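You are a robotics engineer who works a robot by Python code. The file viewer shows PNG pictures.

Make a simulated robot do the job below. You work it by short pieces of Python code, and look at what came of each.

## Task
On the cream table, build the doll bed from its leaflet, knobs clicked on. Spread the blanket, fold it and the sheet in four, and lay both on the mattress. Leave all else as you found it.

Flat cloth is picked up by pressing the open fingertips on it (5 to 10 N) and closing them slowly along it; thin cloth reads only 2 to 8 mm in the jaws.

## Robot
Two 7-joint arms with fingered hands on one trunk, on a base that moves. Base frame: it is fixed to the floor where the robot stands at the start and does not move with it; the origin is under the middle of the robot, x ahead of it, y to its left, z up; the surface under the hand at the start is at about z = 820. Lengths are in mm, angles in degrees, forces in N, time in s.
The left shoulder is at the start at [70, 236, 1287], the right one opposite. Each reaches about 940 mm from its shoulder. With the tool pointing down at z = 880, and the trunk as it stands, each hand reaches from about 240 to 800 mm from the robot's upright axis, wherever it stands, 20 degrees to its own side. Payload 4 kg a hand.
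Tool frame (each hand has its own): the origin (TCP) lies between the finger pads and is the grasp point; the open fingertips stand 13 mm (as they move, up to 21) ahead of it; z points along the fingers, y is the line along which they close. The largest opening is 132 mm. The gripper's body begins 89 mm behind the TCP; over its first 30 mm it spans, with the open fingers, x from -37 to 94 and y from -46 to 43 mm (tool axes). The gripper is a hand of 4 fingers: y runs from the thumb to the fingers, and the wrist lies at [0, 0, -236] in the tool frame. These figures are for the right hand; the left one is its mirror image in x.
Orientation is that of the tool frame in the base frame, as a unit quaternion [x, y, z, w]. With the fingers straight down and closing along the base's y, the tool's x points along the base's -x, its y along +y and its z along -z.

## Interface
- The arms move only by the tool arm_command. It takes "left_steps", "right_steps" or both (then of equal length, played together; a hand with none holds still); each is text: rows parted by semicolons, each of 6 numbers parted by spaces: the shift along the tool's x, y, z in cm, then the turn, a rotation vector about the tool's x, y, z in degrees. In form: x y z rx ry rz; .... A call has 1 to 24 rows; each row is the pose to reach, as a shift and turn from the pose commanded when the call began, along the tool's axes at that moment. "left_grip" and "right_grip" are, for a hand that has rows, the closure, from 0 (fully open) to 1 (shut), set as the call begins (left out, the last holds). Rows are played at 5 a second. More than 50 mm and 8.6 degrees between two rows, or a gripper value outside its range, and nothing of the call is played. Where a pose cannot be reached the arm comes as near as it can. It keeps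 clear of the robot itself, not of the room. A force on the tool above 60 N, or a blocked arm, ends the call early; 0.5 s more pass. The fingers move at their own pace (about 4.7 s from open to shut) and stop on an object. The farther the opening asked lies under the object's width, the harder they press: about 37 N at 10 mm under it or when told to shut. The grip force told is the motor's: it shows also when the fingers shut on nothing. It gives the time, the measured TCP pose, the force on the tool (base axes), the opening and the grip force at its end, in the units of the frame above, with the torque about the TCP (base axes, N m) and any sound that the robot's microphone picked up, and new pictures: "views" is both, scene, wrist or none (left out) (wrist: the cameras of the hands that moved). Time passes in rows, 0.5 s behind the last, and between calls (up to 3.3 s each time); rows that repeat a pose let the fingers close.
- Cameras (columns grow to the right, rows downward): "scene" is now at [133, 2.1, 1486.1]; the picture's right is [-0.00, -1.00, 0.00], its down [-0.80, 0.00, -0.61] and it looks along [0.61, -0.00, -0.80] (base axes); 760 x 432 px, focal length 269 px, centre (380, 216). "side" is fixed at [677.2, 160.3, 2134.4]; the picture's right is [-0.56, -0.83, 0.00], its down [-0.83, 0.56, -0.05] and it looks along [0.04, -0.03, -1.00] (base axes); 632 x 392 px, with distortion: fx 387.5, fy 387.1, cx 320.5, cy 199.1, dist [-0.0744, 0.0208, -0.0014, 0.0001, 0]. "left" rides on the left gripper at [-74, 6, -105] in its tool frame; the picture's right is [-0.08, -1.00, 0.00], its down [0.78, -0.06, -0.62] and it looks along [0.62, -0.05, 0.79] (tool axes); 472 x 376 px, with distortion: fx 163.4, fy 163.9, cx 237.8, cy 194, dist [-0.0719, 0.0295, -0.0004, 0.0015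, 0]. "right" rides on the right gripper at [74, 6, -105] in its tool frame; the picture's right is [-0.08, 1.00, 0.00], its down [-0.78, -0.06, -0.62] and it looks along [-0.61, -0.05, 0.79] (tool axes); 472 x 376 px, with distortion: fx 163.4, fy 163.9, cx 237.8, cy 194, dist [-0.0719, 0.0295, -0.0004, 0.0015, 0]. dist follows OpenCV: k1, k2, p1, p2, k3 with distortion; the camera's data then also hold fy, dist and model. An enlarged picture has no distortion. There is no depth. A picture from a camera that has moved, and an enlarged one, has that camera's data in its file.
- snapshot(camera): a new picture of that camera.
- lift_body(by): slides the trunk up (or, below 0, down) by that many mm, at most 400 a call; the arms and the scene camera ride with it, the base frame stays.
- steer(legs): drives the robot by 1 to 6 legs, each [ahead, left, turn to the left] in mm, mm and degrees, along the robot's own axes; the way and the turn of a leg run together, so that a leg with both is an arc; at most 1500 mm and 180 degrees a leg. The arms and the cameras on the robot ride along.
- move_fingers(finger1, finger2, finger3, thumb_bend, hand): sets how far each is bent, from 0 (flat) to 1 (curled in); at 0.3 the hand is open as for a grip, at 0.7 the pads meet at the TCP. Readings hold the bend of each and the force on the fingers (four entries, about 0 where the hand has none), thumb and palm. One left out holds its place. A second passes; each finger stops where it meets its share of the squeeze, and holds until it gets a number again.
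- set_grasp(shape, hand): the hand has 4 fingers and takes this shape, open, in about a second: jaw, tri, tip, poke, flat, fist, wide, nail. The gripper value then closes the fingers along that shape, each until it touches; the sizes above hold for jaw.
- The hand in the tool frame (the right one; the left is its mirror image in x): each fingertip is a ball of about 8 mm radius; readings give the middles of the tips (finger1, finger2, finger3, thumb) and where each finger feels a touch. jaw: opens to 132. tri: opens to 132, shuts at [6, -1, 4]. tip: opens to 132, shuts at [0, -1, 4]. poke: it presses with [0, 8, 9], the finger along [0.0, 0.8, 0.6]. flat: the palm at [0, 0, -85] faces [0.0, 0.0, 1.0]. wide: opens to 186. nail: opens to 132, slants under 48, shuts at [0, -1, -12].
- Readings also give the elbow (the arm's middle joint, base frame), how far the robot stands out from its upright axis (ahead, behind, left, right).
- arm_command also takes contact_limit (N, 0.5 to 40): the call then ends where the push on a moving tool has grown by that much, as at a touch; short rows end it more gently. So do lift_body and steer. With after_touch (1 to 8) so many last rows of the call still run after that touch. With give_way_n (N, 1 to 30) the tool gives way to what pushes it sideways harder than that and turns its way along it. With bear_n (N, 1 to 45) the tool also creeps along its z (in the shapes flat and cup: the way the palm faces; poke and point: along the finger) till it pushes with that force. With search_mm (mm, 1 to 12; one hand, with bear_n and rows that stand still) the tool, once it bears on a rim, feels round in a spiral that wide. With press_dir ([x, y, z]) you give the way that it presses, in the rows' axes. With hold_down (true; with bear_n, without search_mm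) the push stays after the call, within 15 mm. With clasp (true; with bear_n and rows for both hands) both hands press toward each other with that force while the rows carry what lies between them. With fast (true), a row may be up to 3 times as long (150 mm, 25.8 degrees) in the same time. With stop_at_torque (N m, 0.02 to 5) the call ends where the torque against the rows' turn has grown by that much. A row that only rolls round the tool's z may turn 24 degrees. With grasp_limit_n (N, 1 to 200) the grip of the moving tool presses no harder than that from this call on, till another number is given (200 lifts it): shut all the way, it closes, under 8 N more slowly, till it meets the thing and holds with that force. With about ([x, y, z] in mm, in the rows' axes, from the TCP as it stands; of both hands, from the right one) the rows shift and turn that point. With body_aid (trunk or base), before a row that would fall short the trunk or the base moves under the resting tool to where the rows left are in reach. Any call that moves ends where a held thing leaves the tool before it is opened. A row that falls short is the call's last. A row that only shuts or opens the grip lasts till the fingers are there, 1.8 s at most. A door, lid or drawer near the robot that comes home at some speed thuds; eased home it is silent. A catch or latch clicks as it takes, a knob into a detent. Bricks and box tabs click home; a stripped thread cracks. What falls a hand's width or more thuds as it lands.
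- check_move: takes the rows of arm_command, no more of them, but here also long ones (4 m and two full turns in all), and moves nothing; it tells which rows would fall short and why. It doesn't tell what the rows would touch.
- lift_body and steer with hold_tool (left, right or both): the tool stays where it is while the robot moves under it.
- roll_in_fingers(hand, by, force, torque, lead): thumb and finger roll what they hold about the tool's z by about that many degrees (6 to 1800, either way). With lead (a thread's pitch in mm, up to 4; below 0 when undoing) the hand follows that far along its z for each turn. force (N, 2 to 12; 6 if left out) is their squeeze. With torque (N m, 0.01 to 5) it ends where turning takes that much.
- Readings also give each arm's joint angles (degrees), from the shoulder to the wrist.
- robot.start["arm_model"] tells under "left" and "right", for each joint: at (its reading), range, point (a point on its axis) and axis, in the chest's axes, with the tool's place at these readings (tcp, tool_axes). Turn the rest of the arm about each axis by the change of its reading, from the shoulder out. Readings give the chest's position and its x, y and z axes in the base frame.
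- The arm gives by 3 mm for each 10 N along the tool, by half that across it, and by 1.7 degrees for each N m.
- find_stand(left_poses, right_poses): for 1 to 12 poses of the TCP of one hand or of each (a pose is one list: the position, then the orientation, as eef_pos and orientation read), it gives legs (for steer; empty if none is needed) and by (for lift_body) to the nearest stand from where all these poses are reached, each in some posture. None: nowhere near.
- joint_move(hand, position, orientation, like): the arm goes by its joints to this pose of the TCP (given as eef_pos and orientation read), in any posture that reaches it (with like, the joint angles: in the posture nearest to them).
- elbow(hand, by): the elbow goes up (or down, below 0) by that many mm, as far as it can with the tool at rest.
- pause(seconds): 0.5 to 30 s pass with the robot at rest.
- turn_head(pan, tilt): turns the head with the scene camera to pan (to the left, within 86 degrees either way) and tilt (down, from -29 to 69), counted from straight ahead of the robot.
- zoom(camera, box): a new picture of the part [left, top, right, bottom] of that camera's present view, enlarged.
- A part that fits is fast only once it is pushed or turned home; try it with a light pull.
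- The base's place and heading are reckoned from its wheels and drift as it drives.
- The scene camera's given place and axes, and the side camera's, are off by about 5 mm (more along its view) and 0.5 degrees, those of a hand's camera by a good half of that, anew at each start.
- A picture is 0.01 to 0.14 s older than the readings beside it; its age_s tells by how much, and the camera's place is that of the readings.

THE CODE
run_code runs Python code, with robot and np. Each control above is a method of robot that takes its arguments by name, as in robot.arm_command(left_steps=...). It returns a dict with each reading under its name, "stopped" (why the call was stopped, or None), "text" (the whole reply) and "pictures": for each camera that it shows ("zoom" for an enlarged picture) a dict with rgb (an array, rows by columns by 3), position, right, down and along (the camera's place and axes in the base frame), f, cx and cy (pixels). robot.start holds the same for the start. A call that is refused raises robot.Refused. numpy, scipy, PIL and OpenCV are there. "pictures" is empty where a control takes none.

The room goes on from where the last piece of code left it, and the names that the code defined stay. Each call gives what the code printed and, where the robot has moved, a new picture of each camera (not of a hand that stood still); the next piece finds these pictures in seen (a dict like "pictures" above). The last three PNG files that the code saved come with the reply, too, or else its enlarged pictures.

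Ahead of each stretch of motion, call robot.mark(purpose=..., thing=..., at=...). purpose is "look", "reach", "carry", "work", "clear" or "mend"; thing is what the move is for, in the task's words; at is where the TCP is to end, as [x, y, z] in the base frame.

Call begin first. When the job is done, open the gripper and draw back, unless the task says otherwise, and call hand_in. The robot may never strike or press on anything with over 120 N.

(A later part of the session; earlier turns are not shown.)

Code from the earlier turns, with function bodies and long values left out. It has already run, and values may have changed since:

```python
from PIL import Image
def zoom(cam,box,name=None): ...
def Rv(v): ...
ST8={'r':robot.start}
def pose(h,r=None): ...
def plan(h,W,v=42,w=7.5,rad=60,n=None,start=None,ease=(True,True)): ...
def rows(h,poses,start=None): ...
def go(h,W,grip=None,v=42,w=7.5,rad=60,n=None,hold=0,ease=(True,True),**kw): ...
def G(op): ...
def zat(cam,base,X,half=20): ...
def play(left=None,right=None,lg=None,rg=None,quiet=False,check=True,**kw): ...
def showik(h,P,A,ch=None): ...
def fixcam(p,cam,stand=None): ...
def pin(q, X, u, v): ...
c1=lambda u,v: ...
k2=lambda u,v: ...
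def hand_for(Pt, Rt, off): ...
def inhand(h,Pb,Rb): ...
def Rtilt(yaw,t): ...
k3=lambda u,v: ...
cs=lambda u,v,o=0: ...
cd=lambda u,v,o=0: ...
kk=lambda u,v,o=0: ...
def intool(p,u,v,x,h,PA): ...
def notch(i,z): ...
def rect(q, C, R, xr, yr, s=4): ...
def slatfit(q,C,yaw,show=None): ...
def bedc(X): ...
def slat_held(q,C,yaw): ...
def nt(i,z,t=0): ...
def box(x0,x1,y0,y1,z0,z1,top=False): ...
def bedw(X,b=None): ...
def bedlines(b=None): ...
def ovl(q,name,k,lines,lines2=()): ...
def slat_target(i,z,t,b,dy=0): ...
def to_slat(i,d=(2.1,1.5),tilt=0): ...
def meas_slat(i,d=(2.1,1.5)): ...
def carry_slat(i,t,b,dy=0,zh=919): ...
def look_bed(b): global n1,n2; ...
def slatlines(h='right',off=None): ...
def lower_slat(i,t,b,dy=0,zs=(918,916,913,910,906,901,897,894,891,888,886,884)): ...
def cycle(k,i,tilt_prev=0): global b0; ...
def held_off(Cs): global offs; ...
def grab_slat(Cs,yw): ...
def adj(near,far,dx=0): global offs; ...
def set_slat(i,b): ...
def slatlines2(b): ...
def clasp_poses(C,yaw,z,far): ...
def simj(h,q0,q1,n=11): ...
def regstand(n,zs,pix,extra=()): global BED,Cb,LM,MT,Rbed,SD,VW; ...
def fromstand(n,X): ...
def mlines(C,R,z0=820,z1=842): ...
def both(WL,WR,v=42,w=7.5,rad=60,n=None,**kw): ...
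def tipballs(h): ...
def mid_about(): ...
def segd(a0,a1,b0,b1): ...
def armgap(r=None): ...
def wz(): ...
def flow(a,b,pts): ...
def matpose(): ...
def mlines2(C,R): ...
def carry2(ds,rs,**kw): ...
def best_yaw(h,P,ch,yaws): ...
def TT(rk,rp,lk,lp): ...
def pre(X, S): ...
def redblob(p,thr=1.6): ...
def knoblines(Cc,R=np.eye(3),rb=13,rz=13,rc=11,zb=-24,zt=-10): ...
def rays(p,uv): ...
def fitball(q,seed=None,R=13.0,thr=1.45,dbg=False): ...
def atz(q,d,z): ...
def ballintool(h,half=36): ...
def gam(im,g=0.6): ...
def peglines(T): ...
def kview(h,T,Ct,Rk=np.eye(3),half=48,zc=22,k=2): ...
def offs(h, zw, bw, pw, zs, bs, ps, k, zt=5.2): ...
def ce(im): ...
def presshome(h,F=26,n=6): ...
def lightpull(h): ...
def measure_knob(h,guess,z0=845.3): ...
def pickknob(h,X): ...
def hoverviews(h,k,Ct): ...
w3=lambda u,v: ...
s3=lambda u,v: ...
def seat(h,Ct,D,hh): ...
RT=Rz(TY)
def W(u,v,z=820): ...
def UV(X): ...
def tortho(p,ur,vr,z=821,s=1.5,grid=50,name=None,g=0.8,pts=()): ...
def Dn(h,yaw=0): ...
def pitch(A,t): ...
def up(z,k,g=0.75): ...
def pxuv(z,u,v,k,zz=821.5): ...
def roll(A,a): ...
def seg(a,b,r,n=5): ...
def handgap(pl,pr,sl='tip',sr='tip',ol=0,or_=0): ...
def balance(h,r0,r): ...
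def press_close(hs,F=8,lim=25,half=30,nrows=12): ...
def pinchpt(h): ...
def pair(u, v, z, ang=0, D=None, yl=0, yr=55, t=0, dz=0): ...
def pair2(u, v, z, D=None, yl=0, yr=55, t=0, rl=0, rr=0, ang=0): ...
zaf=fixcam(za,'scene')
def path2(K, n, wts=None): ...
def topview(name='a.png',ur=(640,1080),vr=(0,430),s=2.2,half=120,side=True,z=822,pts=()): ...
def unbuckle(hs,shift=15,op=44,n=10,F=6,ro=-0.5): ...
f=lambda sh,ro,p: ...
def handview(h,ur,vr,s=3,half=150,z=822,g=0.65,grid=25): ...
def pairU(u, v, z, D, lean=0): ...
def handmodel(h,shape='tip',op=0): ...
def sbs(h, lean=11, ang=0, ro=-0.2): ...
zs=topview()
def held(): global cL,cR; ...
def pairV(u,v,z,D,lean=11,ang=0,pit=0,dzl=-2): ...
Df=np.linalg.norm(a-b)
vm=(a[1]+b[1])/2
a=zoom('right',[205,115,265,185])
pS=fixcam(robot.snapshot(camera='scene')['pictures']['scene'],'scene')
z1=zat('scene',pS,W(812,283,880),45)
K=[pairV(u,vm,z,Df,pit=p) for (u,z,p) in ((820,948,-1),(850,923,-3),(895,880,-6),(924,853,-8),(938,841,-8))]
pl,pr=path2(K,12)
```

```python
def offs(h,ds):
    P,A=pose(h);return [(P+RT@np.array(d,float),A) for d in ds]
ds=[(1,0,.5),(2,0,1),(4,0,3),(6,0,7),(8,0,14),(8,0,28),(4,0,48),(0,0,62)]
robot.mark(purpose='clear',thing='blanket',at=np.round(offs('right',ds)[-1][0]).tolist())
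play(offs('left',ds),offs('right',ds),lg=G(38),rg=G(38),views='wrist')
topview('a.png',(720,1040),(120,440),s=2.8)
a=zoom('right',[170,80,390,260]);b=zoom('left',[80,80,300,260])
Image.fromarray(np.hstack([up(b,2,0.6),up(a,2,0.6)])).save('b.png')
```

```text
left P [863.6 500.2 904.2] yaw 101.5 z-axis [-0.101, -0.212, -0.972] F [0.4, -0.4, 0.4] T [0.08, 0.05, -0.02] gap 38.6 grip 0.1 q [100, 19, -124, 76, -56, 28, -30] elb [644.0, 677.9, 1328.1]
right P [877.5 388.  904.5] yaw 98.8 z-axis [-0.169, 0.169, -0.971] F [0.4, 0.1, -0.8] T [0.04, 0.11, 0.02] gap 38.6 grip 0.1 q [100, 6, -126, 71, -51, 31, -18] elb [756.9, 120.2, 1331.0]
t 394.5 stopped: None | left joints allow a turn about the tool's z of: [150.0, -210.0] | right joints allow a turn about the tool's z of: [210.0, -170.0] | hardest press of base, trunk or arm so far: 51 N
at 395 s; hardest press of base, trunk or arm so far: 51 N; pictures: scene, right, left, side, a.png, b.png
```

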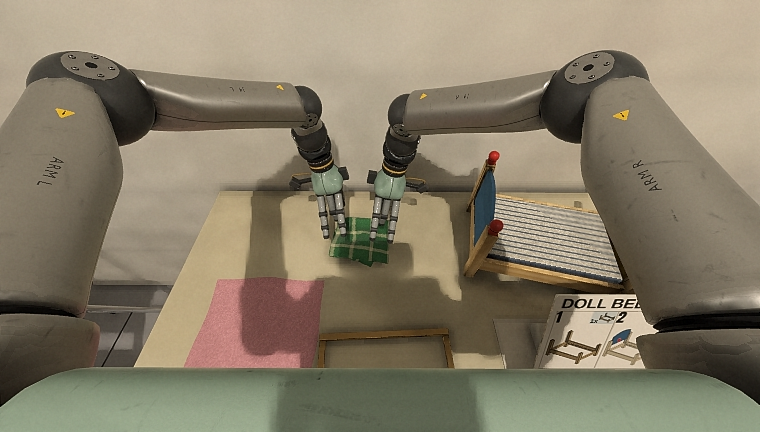

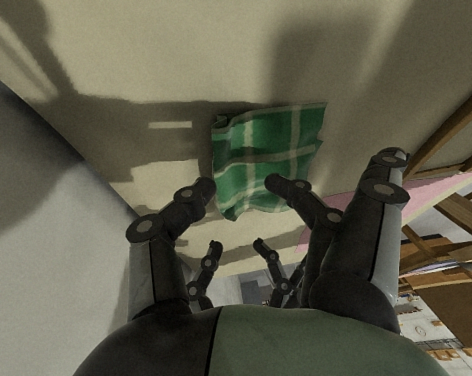

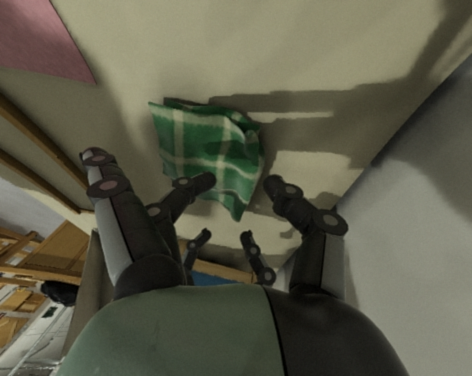

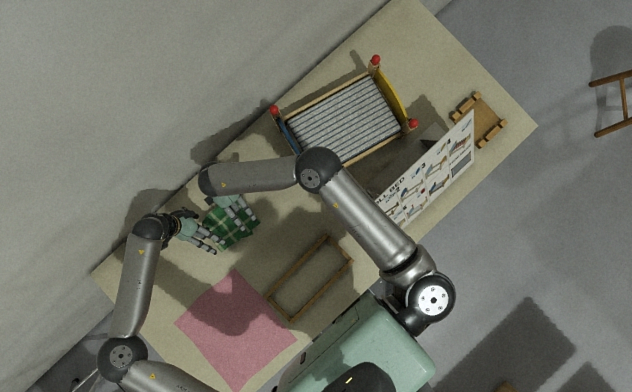

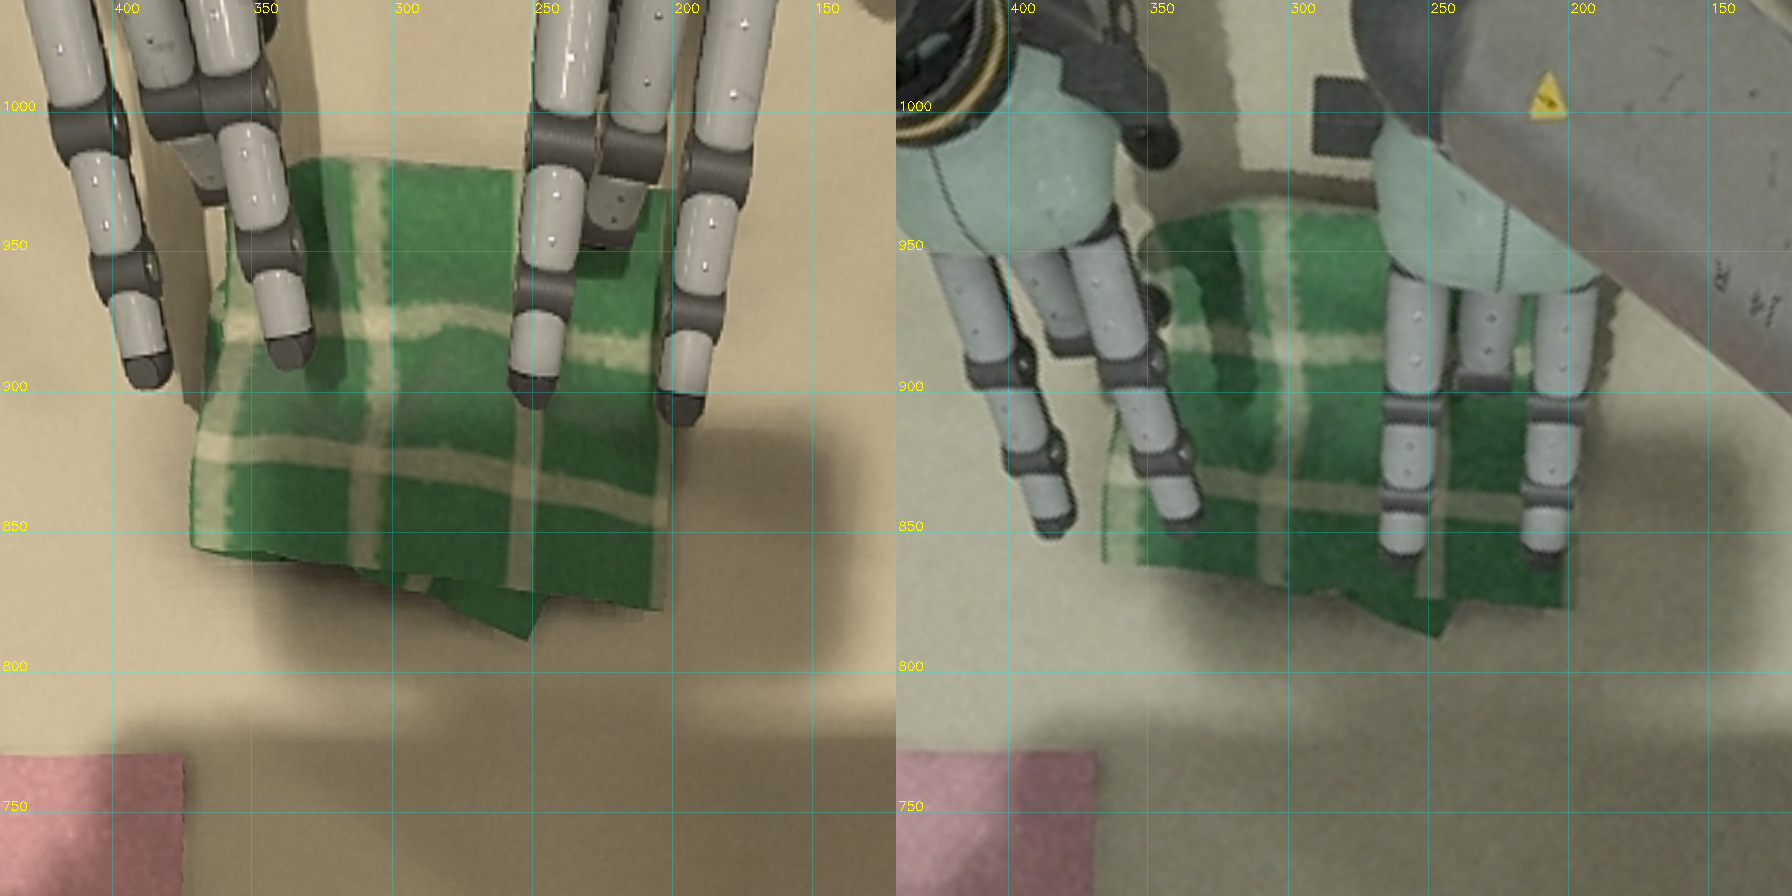

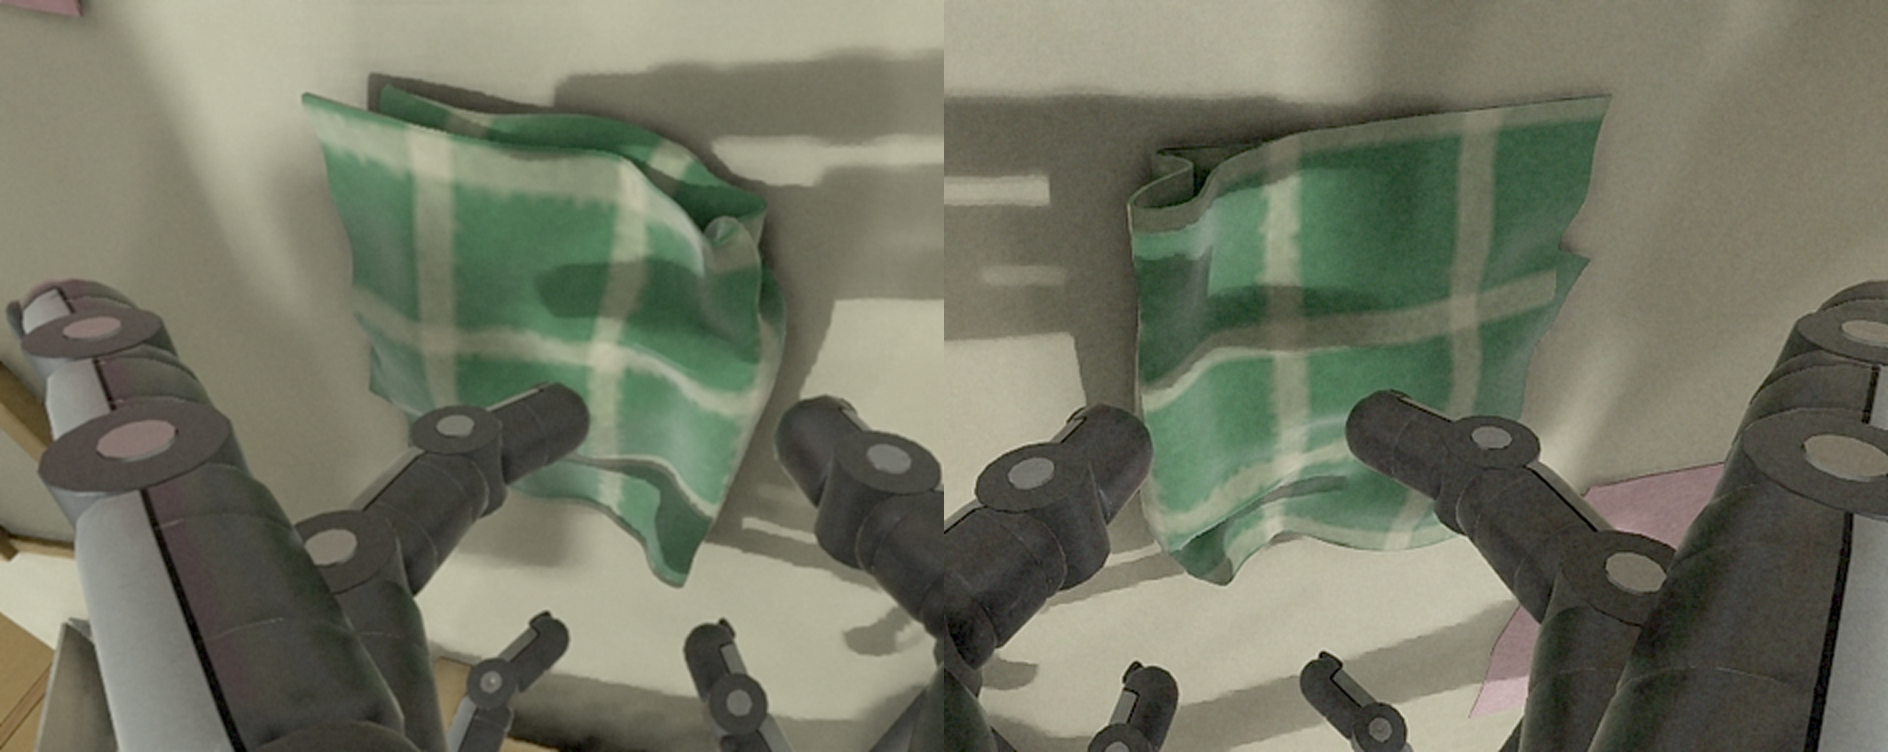

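```python
pl0,pr0=pose('left'),pose('right')
WL=[(W(900,345,915),Rv(RT@np.array([-6,0,0.]))@Dn('left',-65)),(W(840,300,900),Dn('left',-25)),(W(831,234,872),Dn('left',-5))]
for wait in [(960,130,1000,60),(950,120,1010,45),(965,140,1010,30),(940,110,1020,70)]:
    WR=[(W(955,170,975),Rv(RT@np.array([8,0,0.]))@Dn('right',85)),(W(*wait[:3]),Rv(RT@np.array([6,0,0.]))@pitch(Dn('right',wait[3]),8))]
    n=len(plan('left',WL));a=plan('left',WL,n=n);b=plan('right',WR,n=n-3);b=b+[b[-1]]*3
    g=[handgap(x,y,ol=38,or_=38) for x,y in zip(a,b)]
    print(wait,n,g,handgap((W(831,234,838),Dn('left',-5)),b[-1],ol=38,or_=38),robot.check_move(left_steps=rows('left',a),right_steps=rows('right',b))['text'][:60])
    hm,rr=handmodel('right','tip',38);X=np.array([UV(p) for p in hm@b[-1][1].T+b[-1][0]]);print('  right hand box',(X-rr[:,None]).min(0).round(),(X+rr[:,None]).max(0).round())
```

```text
(960, 130, 1000, 60) 13 [31, 49, 65, 68, 61, 56, 51, 46, 44, 34, 19, 7, 3] 3 every row is in reach
left fingertips at the last pose, as n
  right hand box [851.  34. 976.] [1019.  211. 1282.]
(950, 120, 1010, 45) 13 [34, 58, 79, 69, 62, 55, 51, 49, 43, 32, 17, 4, -2] 7 every row is in reach
left fingertips at the last pose, as n
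  right hand box [852.  38. 989.] [ 999.  217. 1292.]
(965, 140, 1010, 30) 13 [37, 67, 73, 62, 51, 46, 33, 24, 24, 23, 8, -3, -9] 6 every row is in reach
left fingertips at the last pose, as n
  right hand box [859.  66. 993.] [1010.  248. 1292.]
(940, 110, 1020, 70) 13 [29, 44, 56, 61, 63, 64, 65, 67, 67, 58, 36, 19, 12] 11 every row is in reach
left fingertips at the last pose, as n
  right hand box [827.   7. 994.] [1003.  177. 1302.]
at 395 s; hardest press of base, trunk or arm so far: 51 N; pictures: scene, side
```

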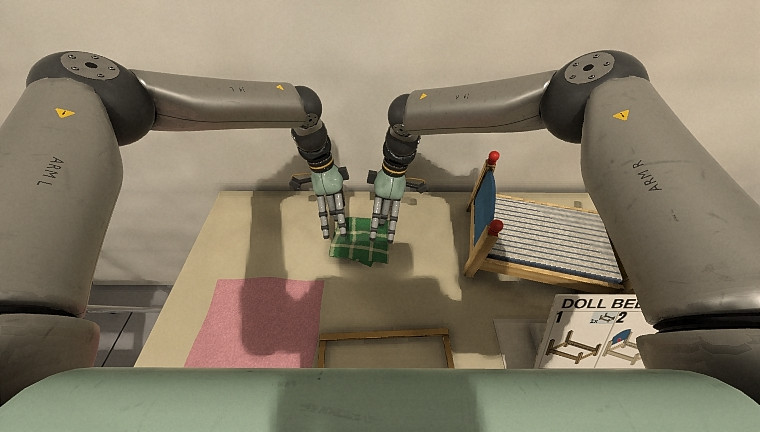

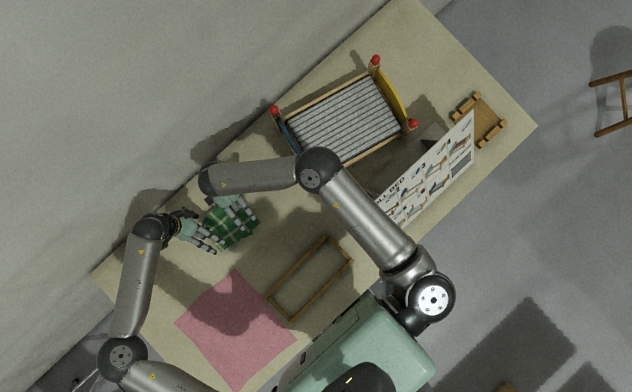

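```python
wait=(920,65,1065,62)
WR=[(W(945,185,985),Rv(RT@np.array([9,0,0.]))@Dn('right',86)),(W(*wait[:3]),Rv(RT@np.array([8,0,0.]))@pitch(Dn('right',wait[3]),8))]
n=len(plan('left',WL));a=plan('left',WL,n=n);b=plan('right',WR,n=n-1);b=b+[b[-1]]*1
g=[handgap(x,y,ol=38,or_=38) for x,y in zip(a,b)]
print(n,g,handgap((W(831,234,838),Dn('left',-5)),b[-1],ol=38,or_=38))
hm,rr=handmodel('right','tip',38)
hb=[(np.array([795,-17,z]),np.array([1014,-71,z])) for z in (900,950,1000,1036,1063)]
def bedgap(h,ps,op=38):
    hm,rr=handmodel(h,'tip',op);out=[]
    for P,A in ps:
        X=np.array([UV(p) for p in hm@A.T+P]);best=1e9
        for p0,p1 in hb:
            d=p1-p0;t=np.clip((X-p0)@d/(d@d),0,1);best=min(best,(np.linalg.norm(X-p0-t[:,None]*d,axis=1)-rr-15).min())
        out.append(round(best))
    return out
print(bedgap('right',b))
if min(g)>=22 and min(bedgap('right',b))>30:
    robot.mark(purpose='mend',thing='blanket',at=np.round(W(831,234,838)).tolist())
    play(a,b,views='wrist');print(armgap())
    Image.fromarray(handview('left',(780,920),(160,310),s=5)).save('a.png')
    z=zoom('left',[130,60,350,240]);Image.fromarray(up(z,2,0.6)).save('b.png')
```

```text
13 [28, 40, 52, 57, 63, 66, 72, 80, 82, 77, 63, 51, 42] 42
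[135, 126, 115, 102, 89, 77, 65, 55, 50, 50, 54, 56, 56]
left P [777.1 377.4 871.3] yaw -175.0 z-axis [0.002, 0.004, -1.0] F [-0.2, 0.3, 0.3] T [-0.08, -0.03, 0.0] gap 38.4 grip 0.2 q [90, 10, -109, 93, -71, -2, 78] elb [667.1, 620.8, 1280.0]
right P [ 894.3  228.3 1065.5] yaw 71.6 z-axis [0.112, 0.161, -0.981] F [0.8, -0.7, -0.7] T [0.14, 0.14, 0.01] gap 38.6 grip 0.1 q [121, 36, -120, 104, -63, 17, 8] elb [706.8, -62.9, 1433.0]
t 398.4 stopped: None | left joints allow a turn about the tool's z of: [270.0, -100.0] | right joints allow a turn about the tool's z of: [170.0, -190.0] | hardest press of base, trunk or arm so far: 51 N
195
at 398 s; hardest press of base, trunk or arm so far: 51 N; pictures: scene, right, left, side, a.png, b.png
```

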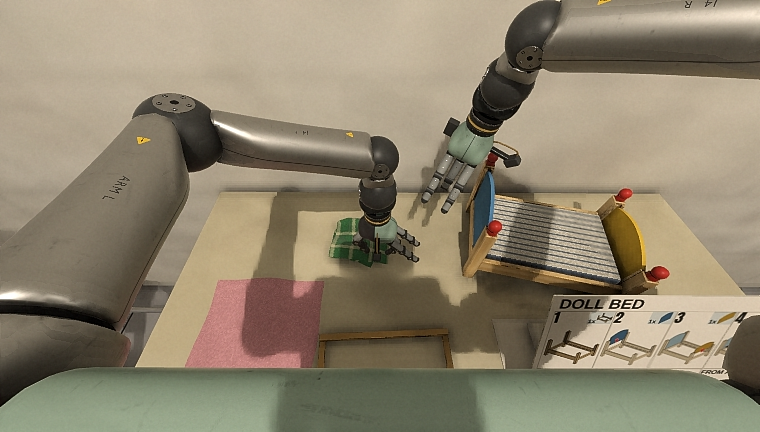

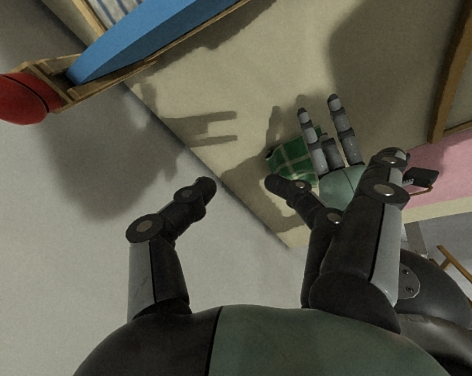

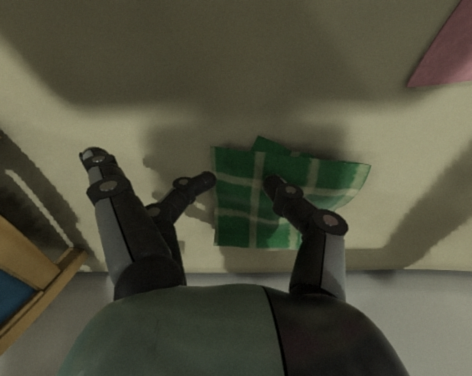

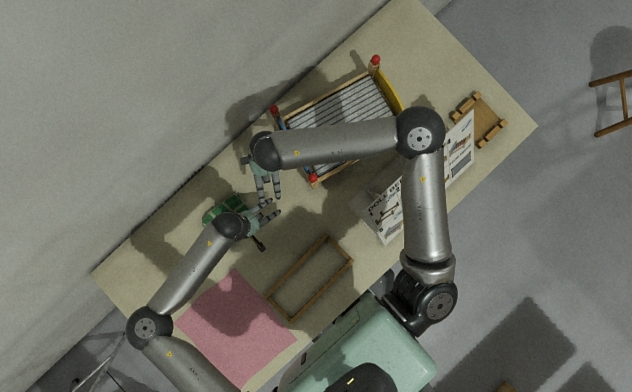

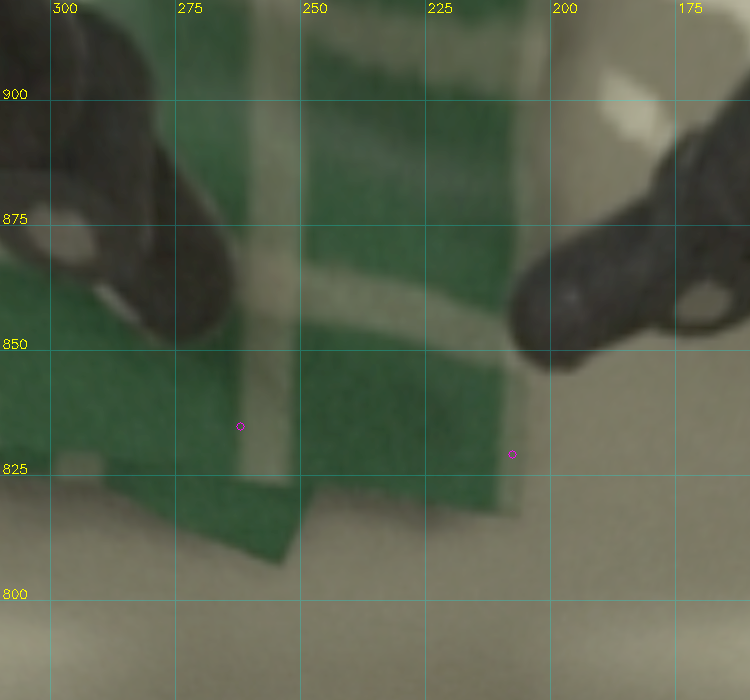

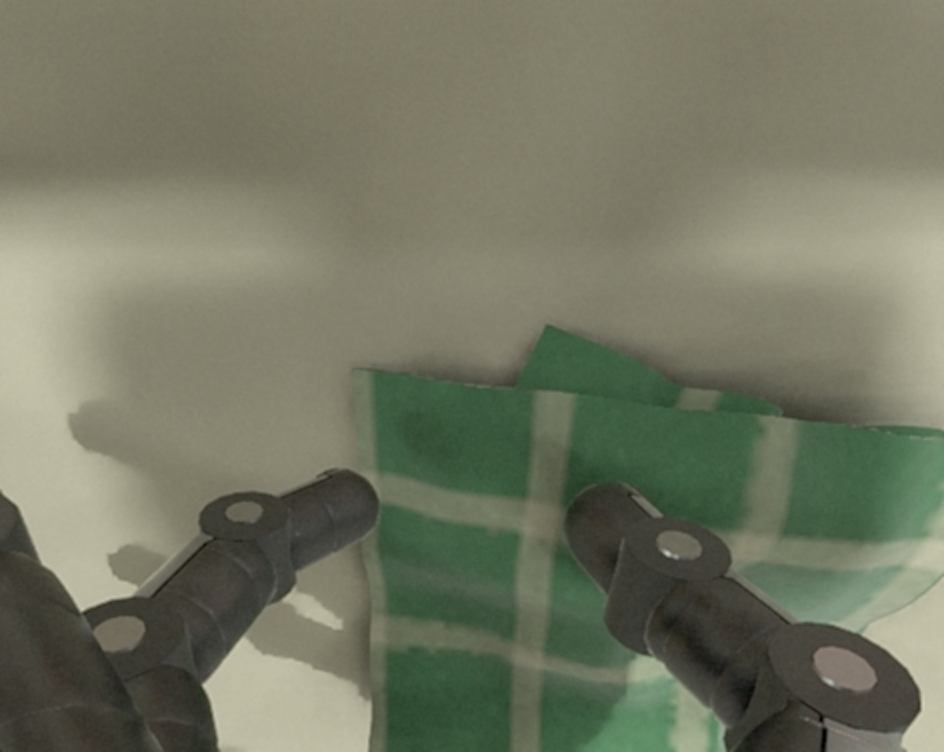

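```python
P,A=pose('left');u,v,_=UV(P)
robot.mark(purpose='mend',thing='blanket',at=np.round(W(u-5,v+2.5,838)).tolist())
go('left',[(W(u-5,v+2.5,838.5),A)],grip=G(35),n=4)
r=press_close(['left'],F=7,half=26,nrows=11)
z=zoom('left',[170,110,310,230]);Image.fromarray(up(z,2,0.55)).save('b.png')
```

```text
left P [771.4 379.1 838.8] yaw -175.0 z-axis [-0.0, 0.004, -1.0] F [0.1, 0.2, 0.5] T [-0.06, 0.02, 0.0] gap 35.9 grip 0.1 q [86, 9, -111, 91, -69, -4, 76] elb [666.0, 620.1, 1259.0]
t 399.7 stopped: None | left joints allow a turn about the tool's z of: [270.0, -100.0] | hardest press of base, trunk or arm so far: 51 N
left P [771.7 379.3 834. ] yaw -174.8 z-axis [0.002, 0.004, -1.0] F [-1.2, 0.1, 8.2] T [0.01, -0.01, 0.01] gap 36.3 grip 0.1 q [86, 9, -111, 90, -68, -5, 76] elb [666.1, 619.0, 1255.9]
t 400.8 stopped: None | left_mean force: [-0.3, 0.05, 3.28] | right_mean force: [0.86, -0.69, -0.81] | left joints allow a turn about the tool's z of: [270.0, -100.0] | hardest press of base, trunk or arm so far: 51 N
left load at x 7 y -9, 7.7 N; roll 0.30
left P [772.  379.4 834.1] yaw -174.8 z-axis [0.002, 0.01, -1.0] F [-0.1, 0.9, 5.2] T [-0.01, -0.02, 0.01] gap 0.9 grip 24.8 q [86, 9, -111, 90, -69, -5, 76] elb [665.9, 617.2, 1256.0]
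t 403.5 stopped: None | left_mean force: [-0.24, 0.87, 6.76] | right_mean force: [0.87, -0.69, -0.85] | left joints allow a turn about the tool's z of: [270.0, -100.0] | hardest press of base, trunk or arm so far: 51 N
[0.0, 0.1, 0.0, 0.0, 0.1, 0.0] [[-22.8, 93.8, -5.4], [-0.4, 5.1, 4.5], [22.4, 92.6, -4.2], [0.3, -10.9, 3.3]]
at 404 s; hardest press of base, trunk or arm so far: 51 N; pictures: scene, left, side, b.png
```

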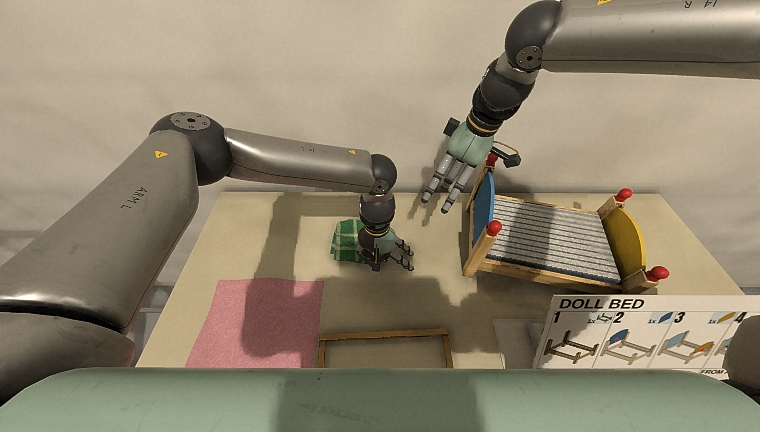

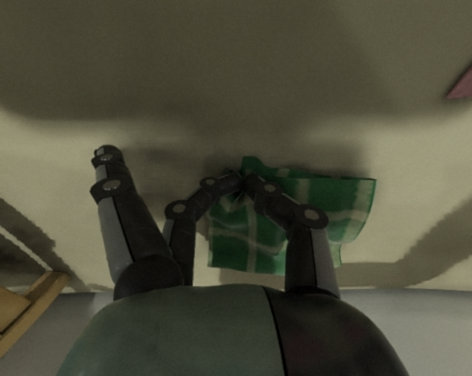

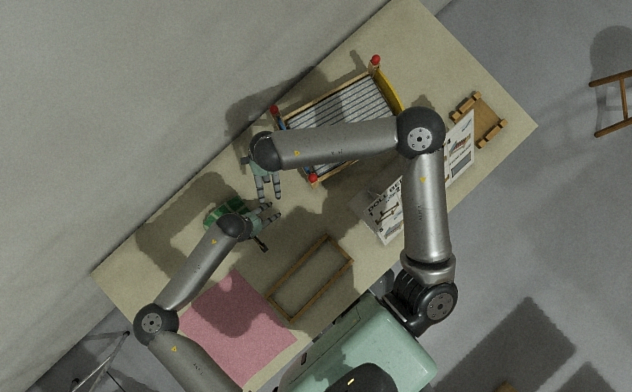

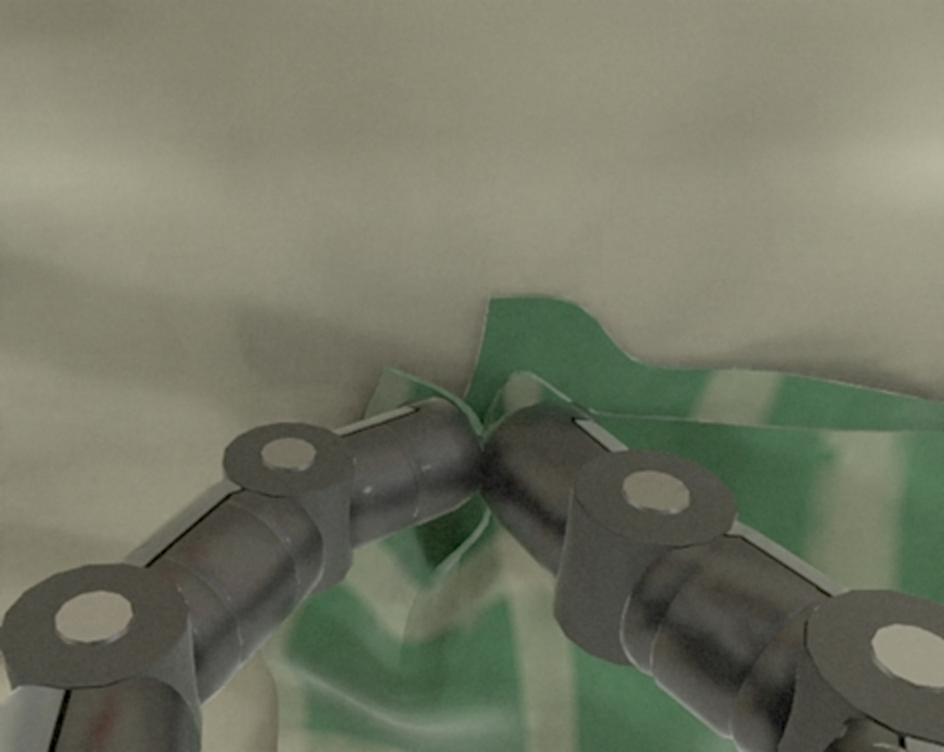

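```python
ds=[(0,0,5),(0,1,12),(0,4,22),(0,8,33),(0,11,40)]
play(left=offs('left',ds),views='wrist')
r=ST8['r'];print(r['left_fingertips'],r['left_finger forces'])
z=zoom('left',[150,100,330,250]);Image.fromarray(up(z,2,0.55)).save('b.png')
```

```text
left P [768.6 390.  872.3] yaw -174.8 z-axis [0.002, 0.008, -1.0] F [-0.1, 0.2, 0.4] T [-0.06, 0.0, 0.01] gap 0.9 grip 25.4 q [89, 12, -108, 95, -72, -3, 78] elb [662.9, 635.0, 1278.2]
t 404.9 stopped: None | left joints allow a turn about the tool's z of: [270.0, -90.0] | hardest press of base, trunk or arm so far: 51 N
[[-23.4, 77.6, 2.6], [-0.4, 5.1, 4.5], [23.0, 78.1, 3.5], [0.3, -10.9, 3.3]] [0.0, 0.0, 0.0, 0.0, 0.0, 0.0]
at 405 s; hardest press of base, trunk or arm so far: 51 N; pictures: scene, left, side, b.png
```

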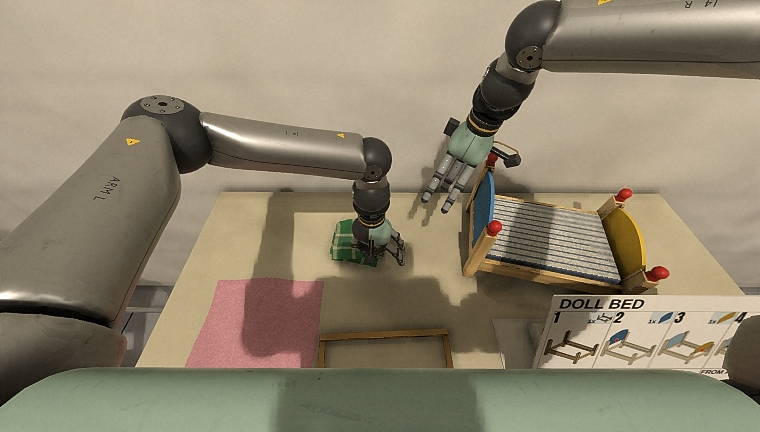

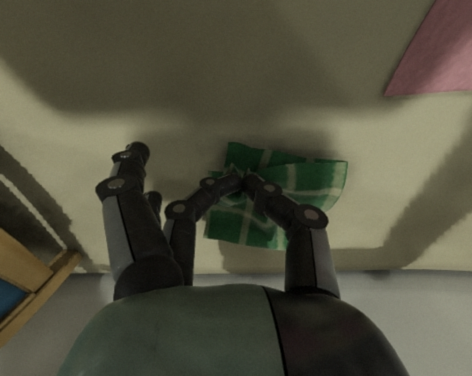

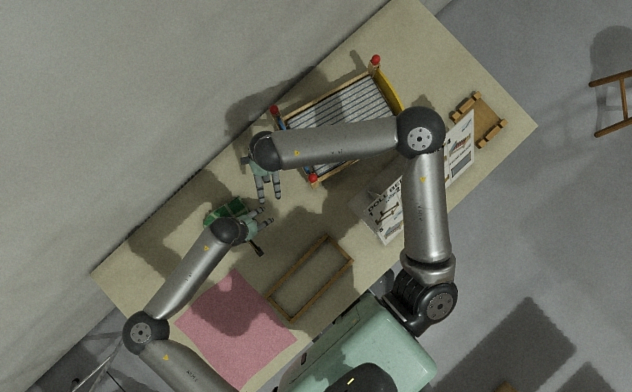

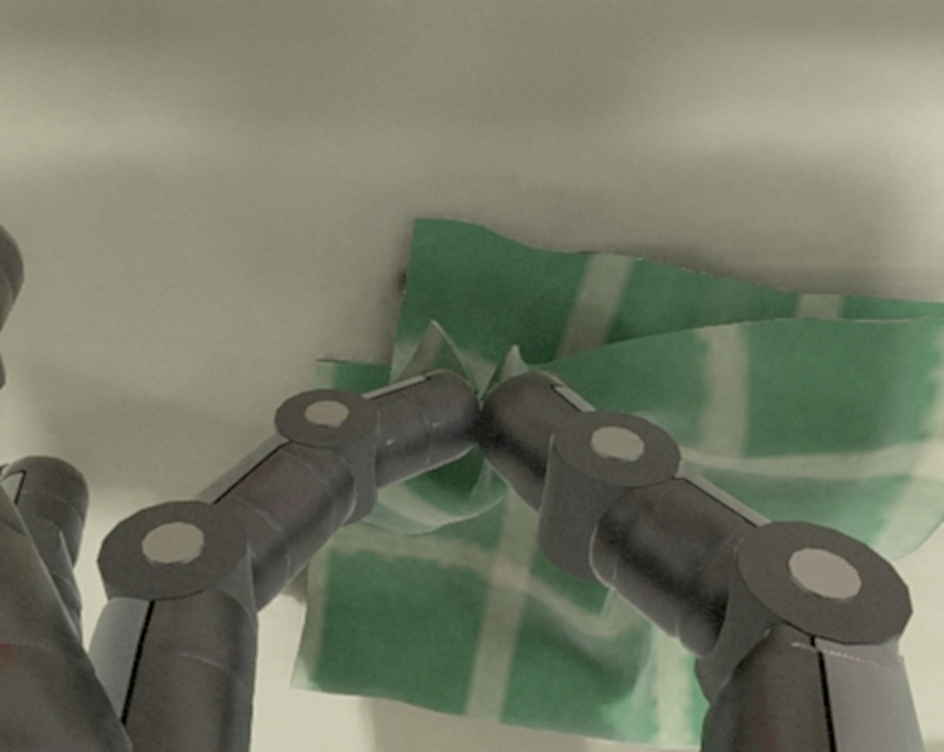

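```python
WL=[(W(835,290,930),Dn('left',-30)),(W(860,385,965),sbs('left',8,0,0))]
robot.mark(purpose='mend',thing='blanket',at=np.round(WL[-1][0]).tolist())
go('left',WL,v=25,views='wrist')
topview('a.png',(720,1040),(120,440),s=2.8)
```

```text
left P [778.5 531.4 964.4] yaw 100.6 z-axis [0.02, -0.138, -0.99] F [0.1, -0.2, 0.2] T [0.01, 0.01, 0.02] gap 0.7 grip 25.1 q [108, 37, -118, 108, -62, 12, -20] elb [576.0, 765.2, 1369.0]
t 408.6 stopped: None | left joints allow a turn about the tool's z of: [160.0, -190.0] | hardest press of base, trunk or arm so far: 51 N
at 409 s; hardest press of base, trunk or arm so far: 51 N; pictures: scene, left, side, a.png
```

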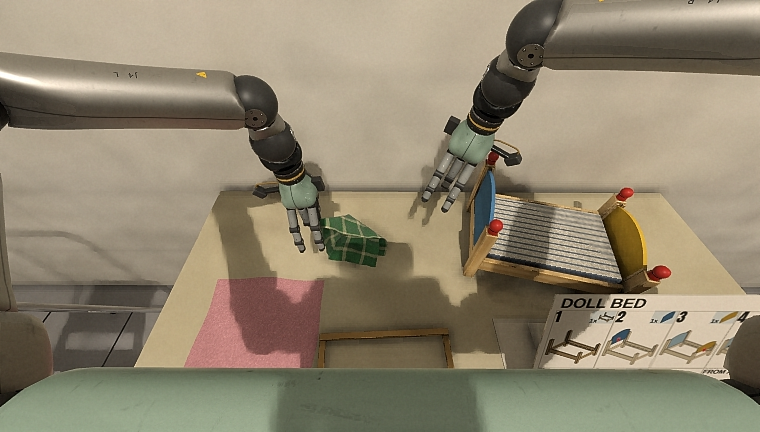

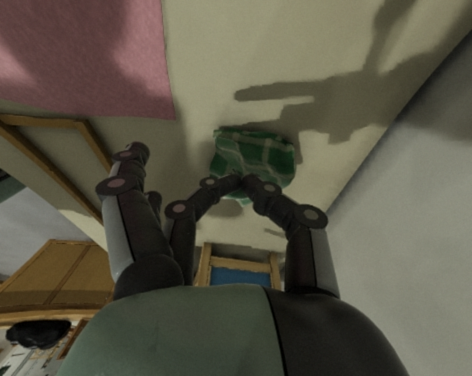

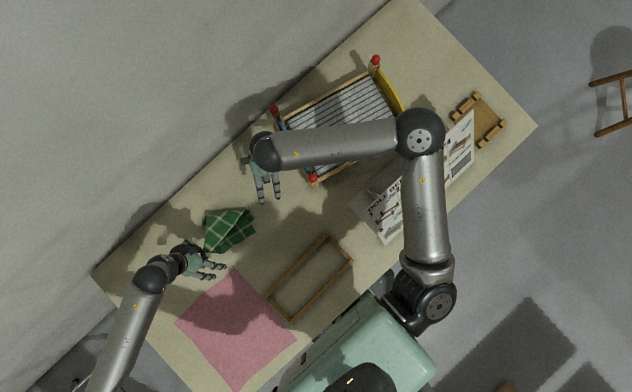

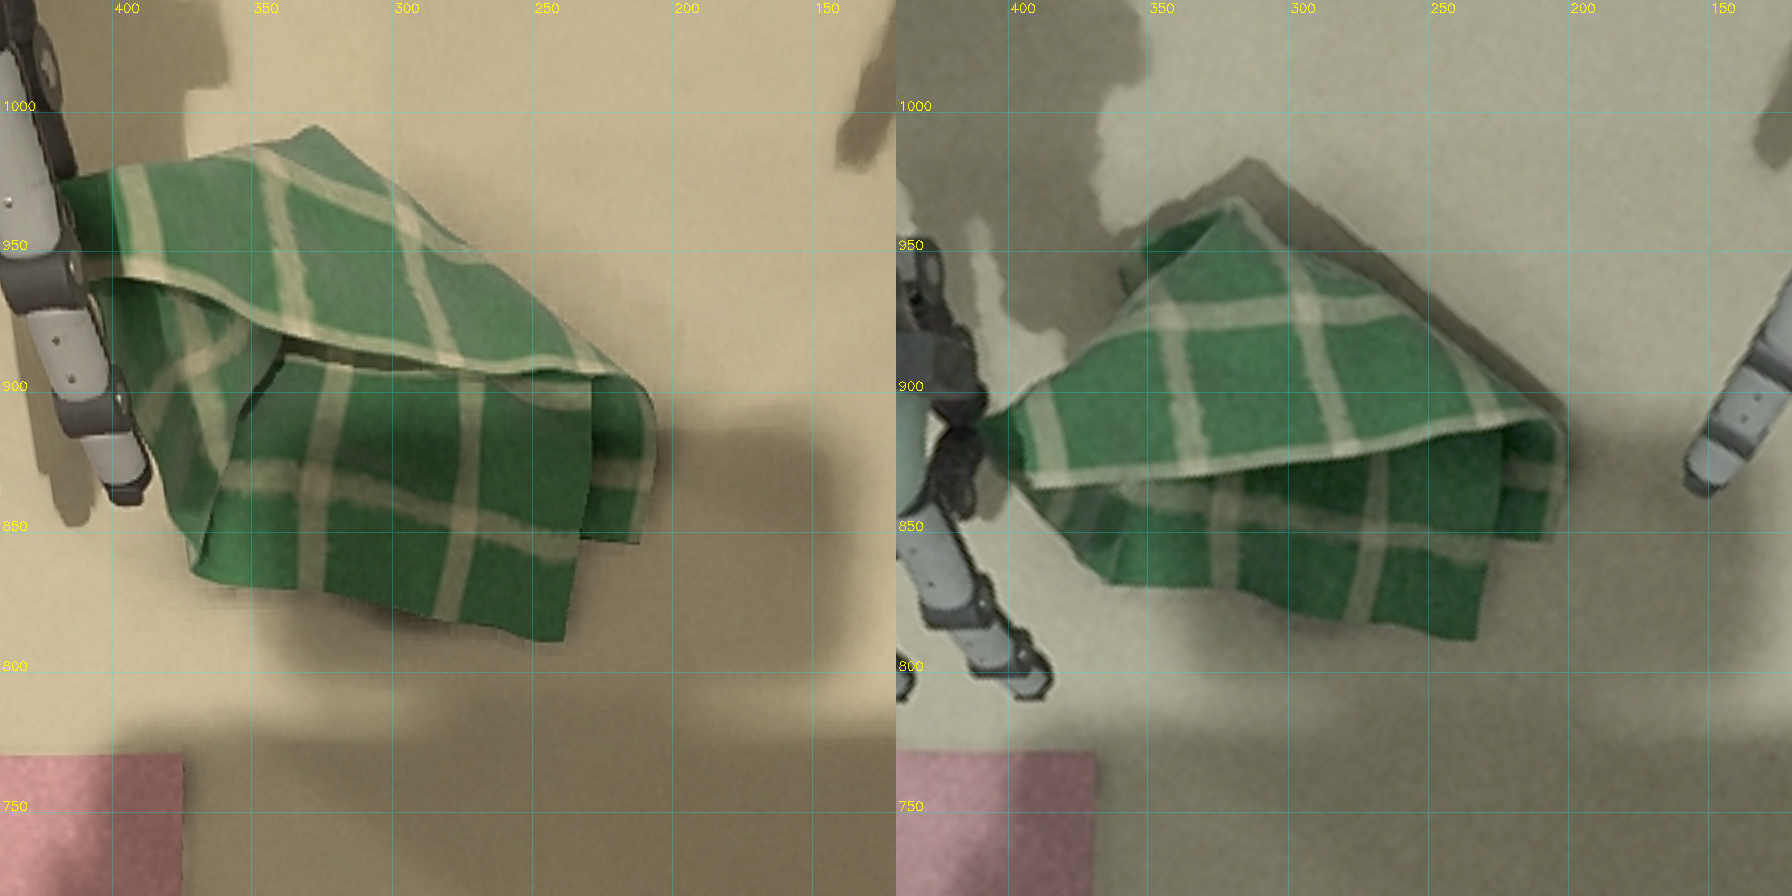

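```python
pS=fixcam(robot.snapshot(camera='scene')['pictures']['scene'],'scene')
z1=zat('scene',pS,W(840,285,824),32)
Image.fromarray(up(z1,2.2,0.55)).save('a.png')
pR_=fixcam(robot.snapshot(camera='right')['pictures']['right'],'right')
z2=zat('right',pR_,W(860,280,830),45)
Image.fromarray(up(z2,2.2,0.5)).save('b.png')
showik('right',W(822,268,838),Dn('right',175));showik('right',W(800,170,1120),pitch(Dn('right',180),0));showik('right',W(945,170,965),pitch(Dn('right',180),10))
showik('left',W(800,425,1120),Dn('left',-180));showik('left',W(945,425,965),pitch(Dn('left',-180),10))
```

```text
right [762. 409. 838.]
    sw -180 -168 best mg 4 [21, -16, -18, 85, -20, -111, 137] elb [543, 193, 990]
    sw 162 177 best mg 4 [22, -14, -20, 85, -13, -111, 131] elb [551, 186, 990]
    sw 15 84 best mg 21 [91, -2, -118, 85, -62, 4, -87] elb [749, 167, 1281]
right [ 757.  309. 1120.]
    sw -3 63 best mg 26 [136, 14, -119, 112, -58, 35, -84] elb [674, 50, 1523]
right [900. 335. 965.]
    sw 15 75 best mg 24 [109, 10, -122, 87, -60, 10, -102] elb [750, 93, 1384]
left [ 712.  560. 1120.]
    sw 30 66 best mg 16 [141, 39, -129, 122, -68, 30, -105] elb [487, 760, 1499]
    sw 45 66 best mg 10 [-44, 137, 57, 122, -74, 28, -107] elb [489, 778, 1475]
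left [855. 586. 965.]
    sw 30 84 best mg 23 [110, 33, -123, 98, -61, 5, -117] elb [589, 746, 1377]
at 409 s; hardest press of base, trunk or arm so far: 51 N; pictures: a.png, b.png
```

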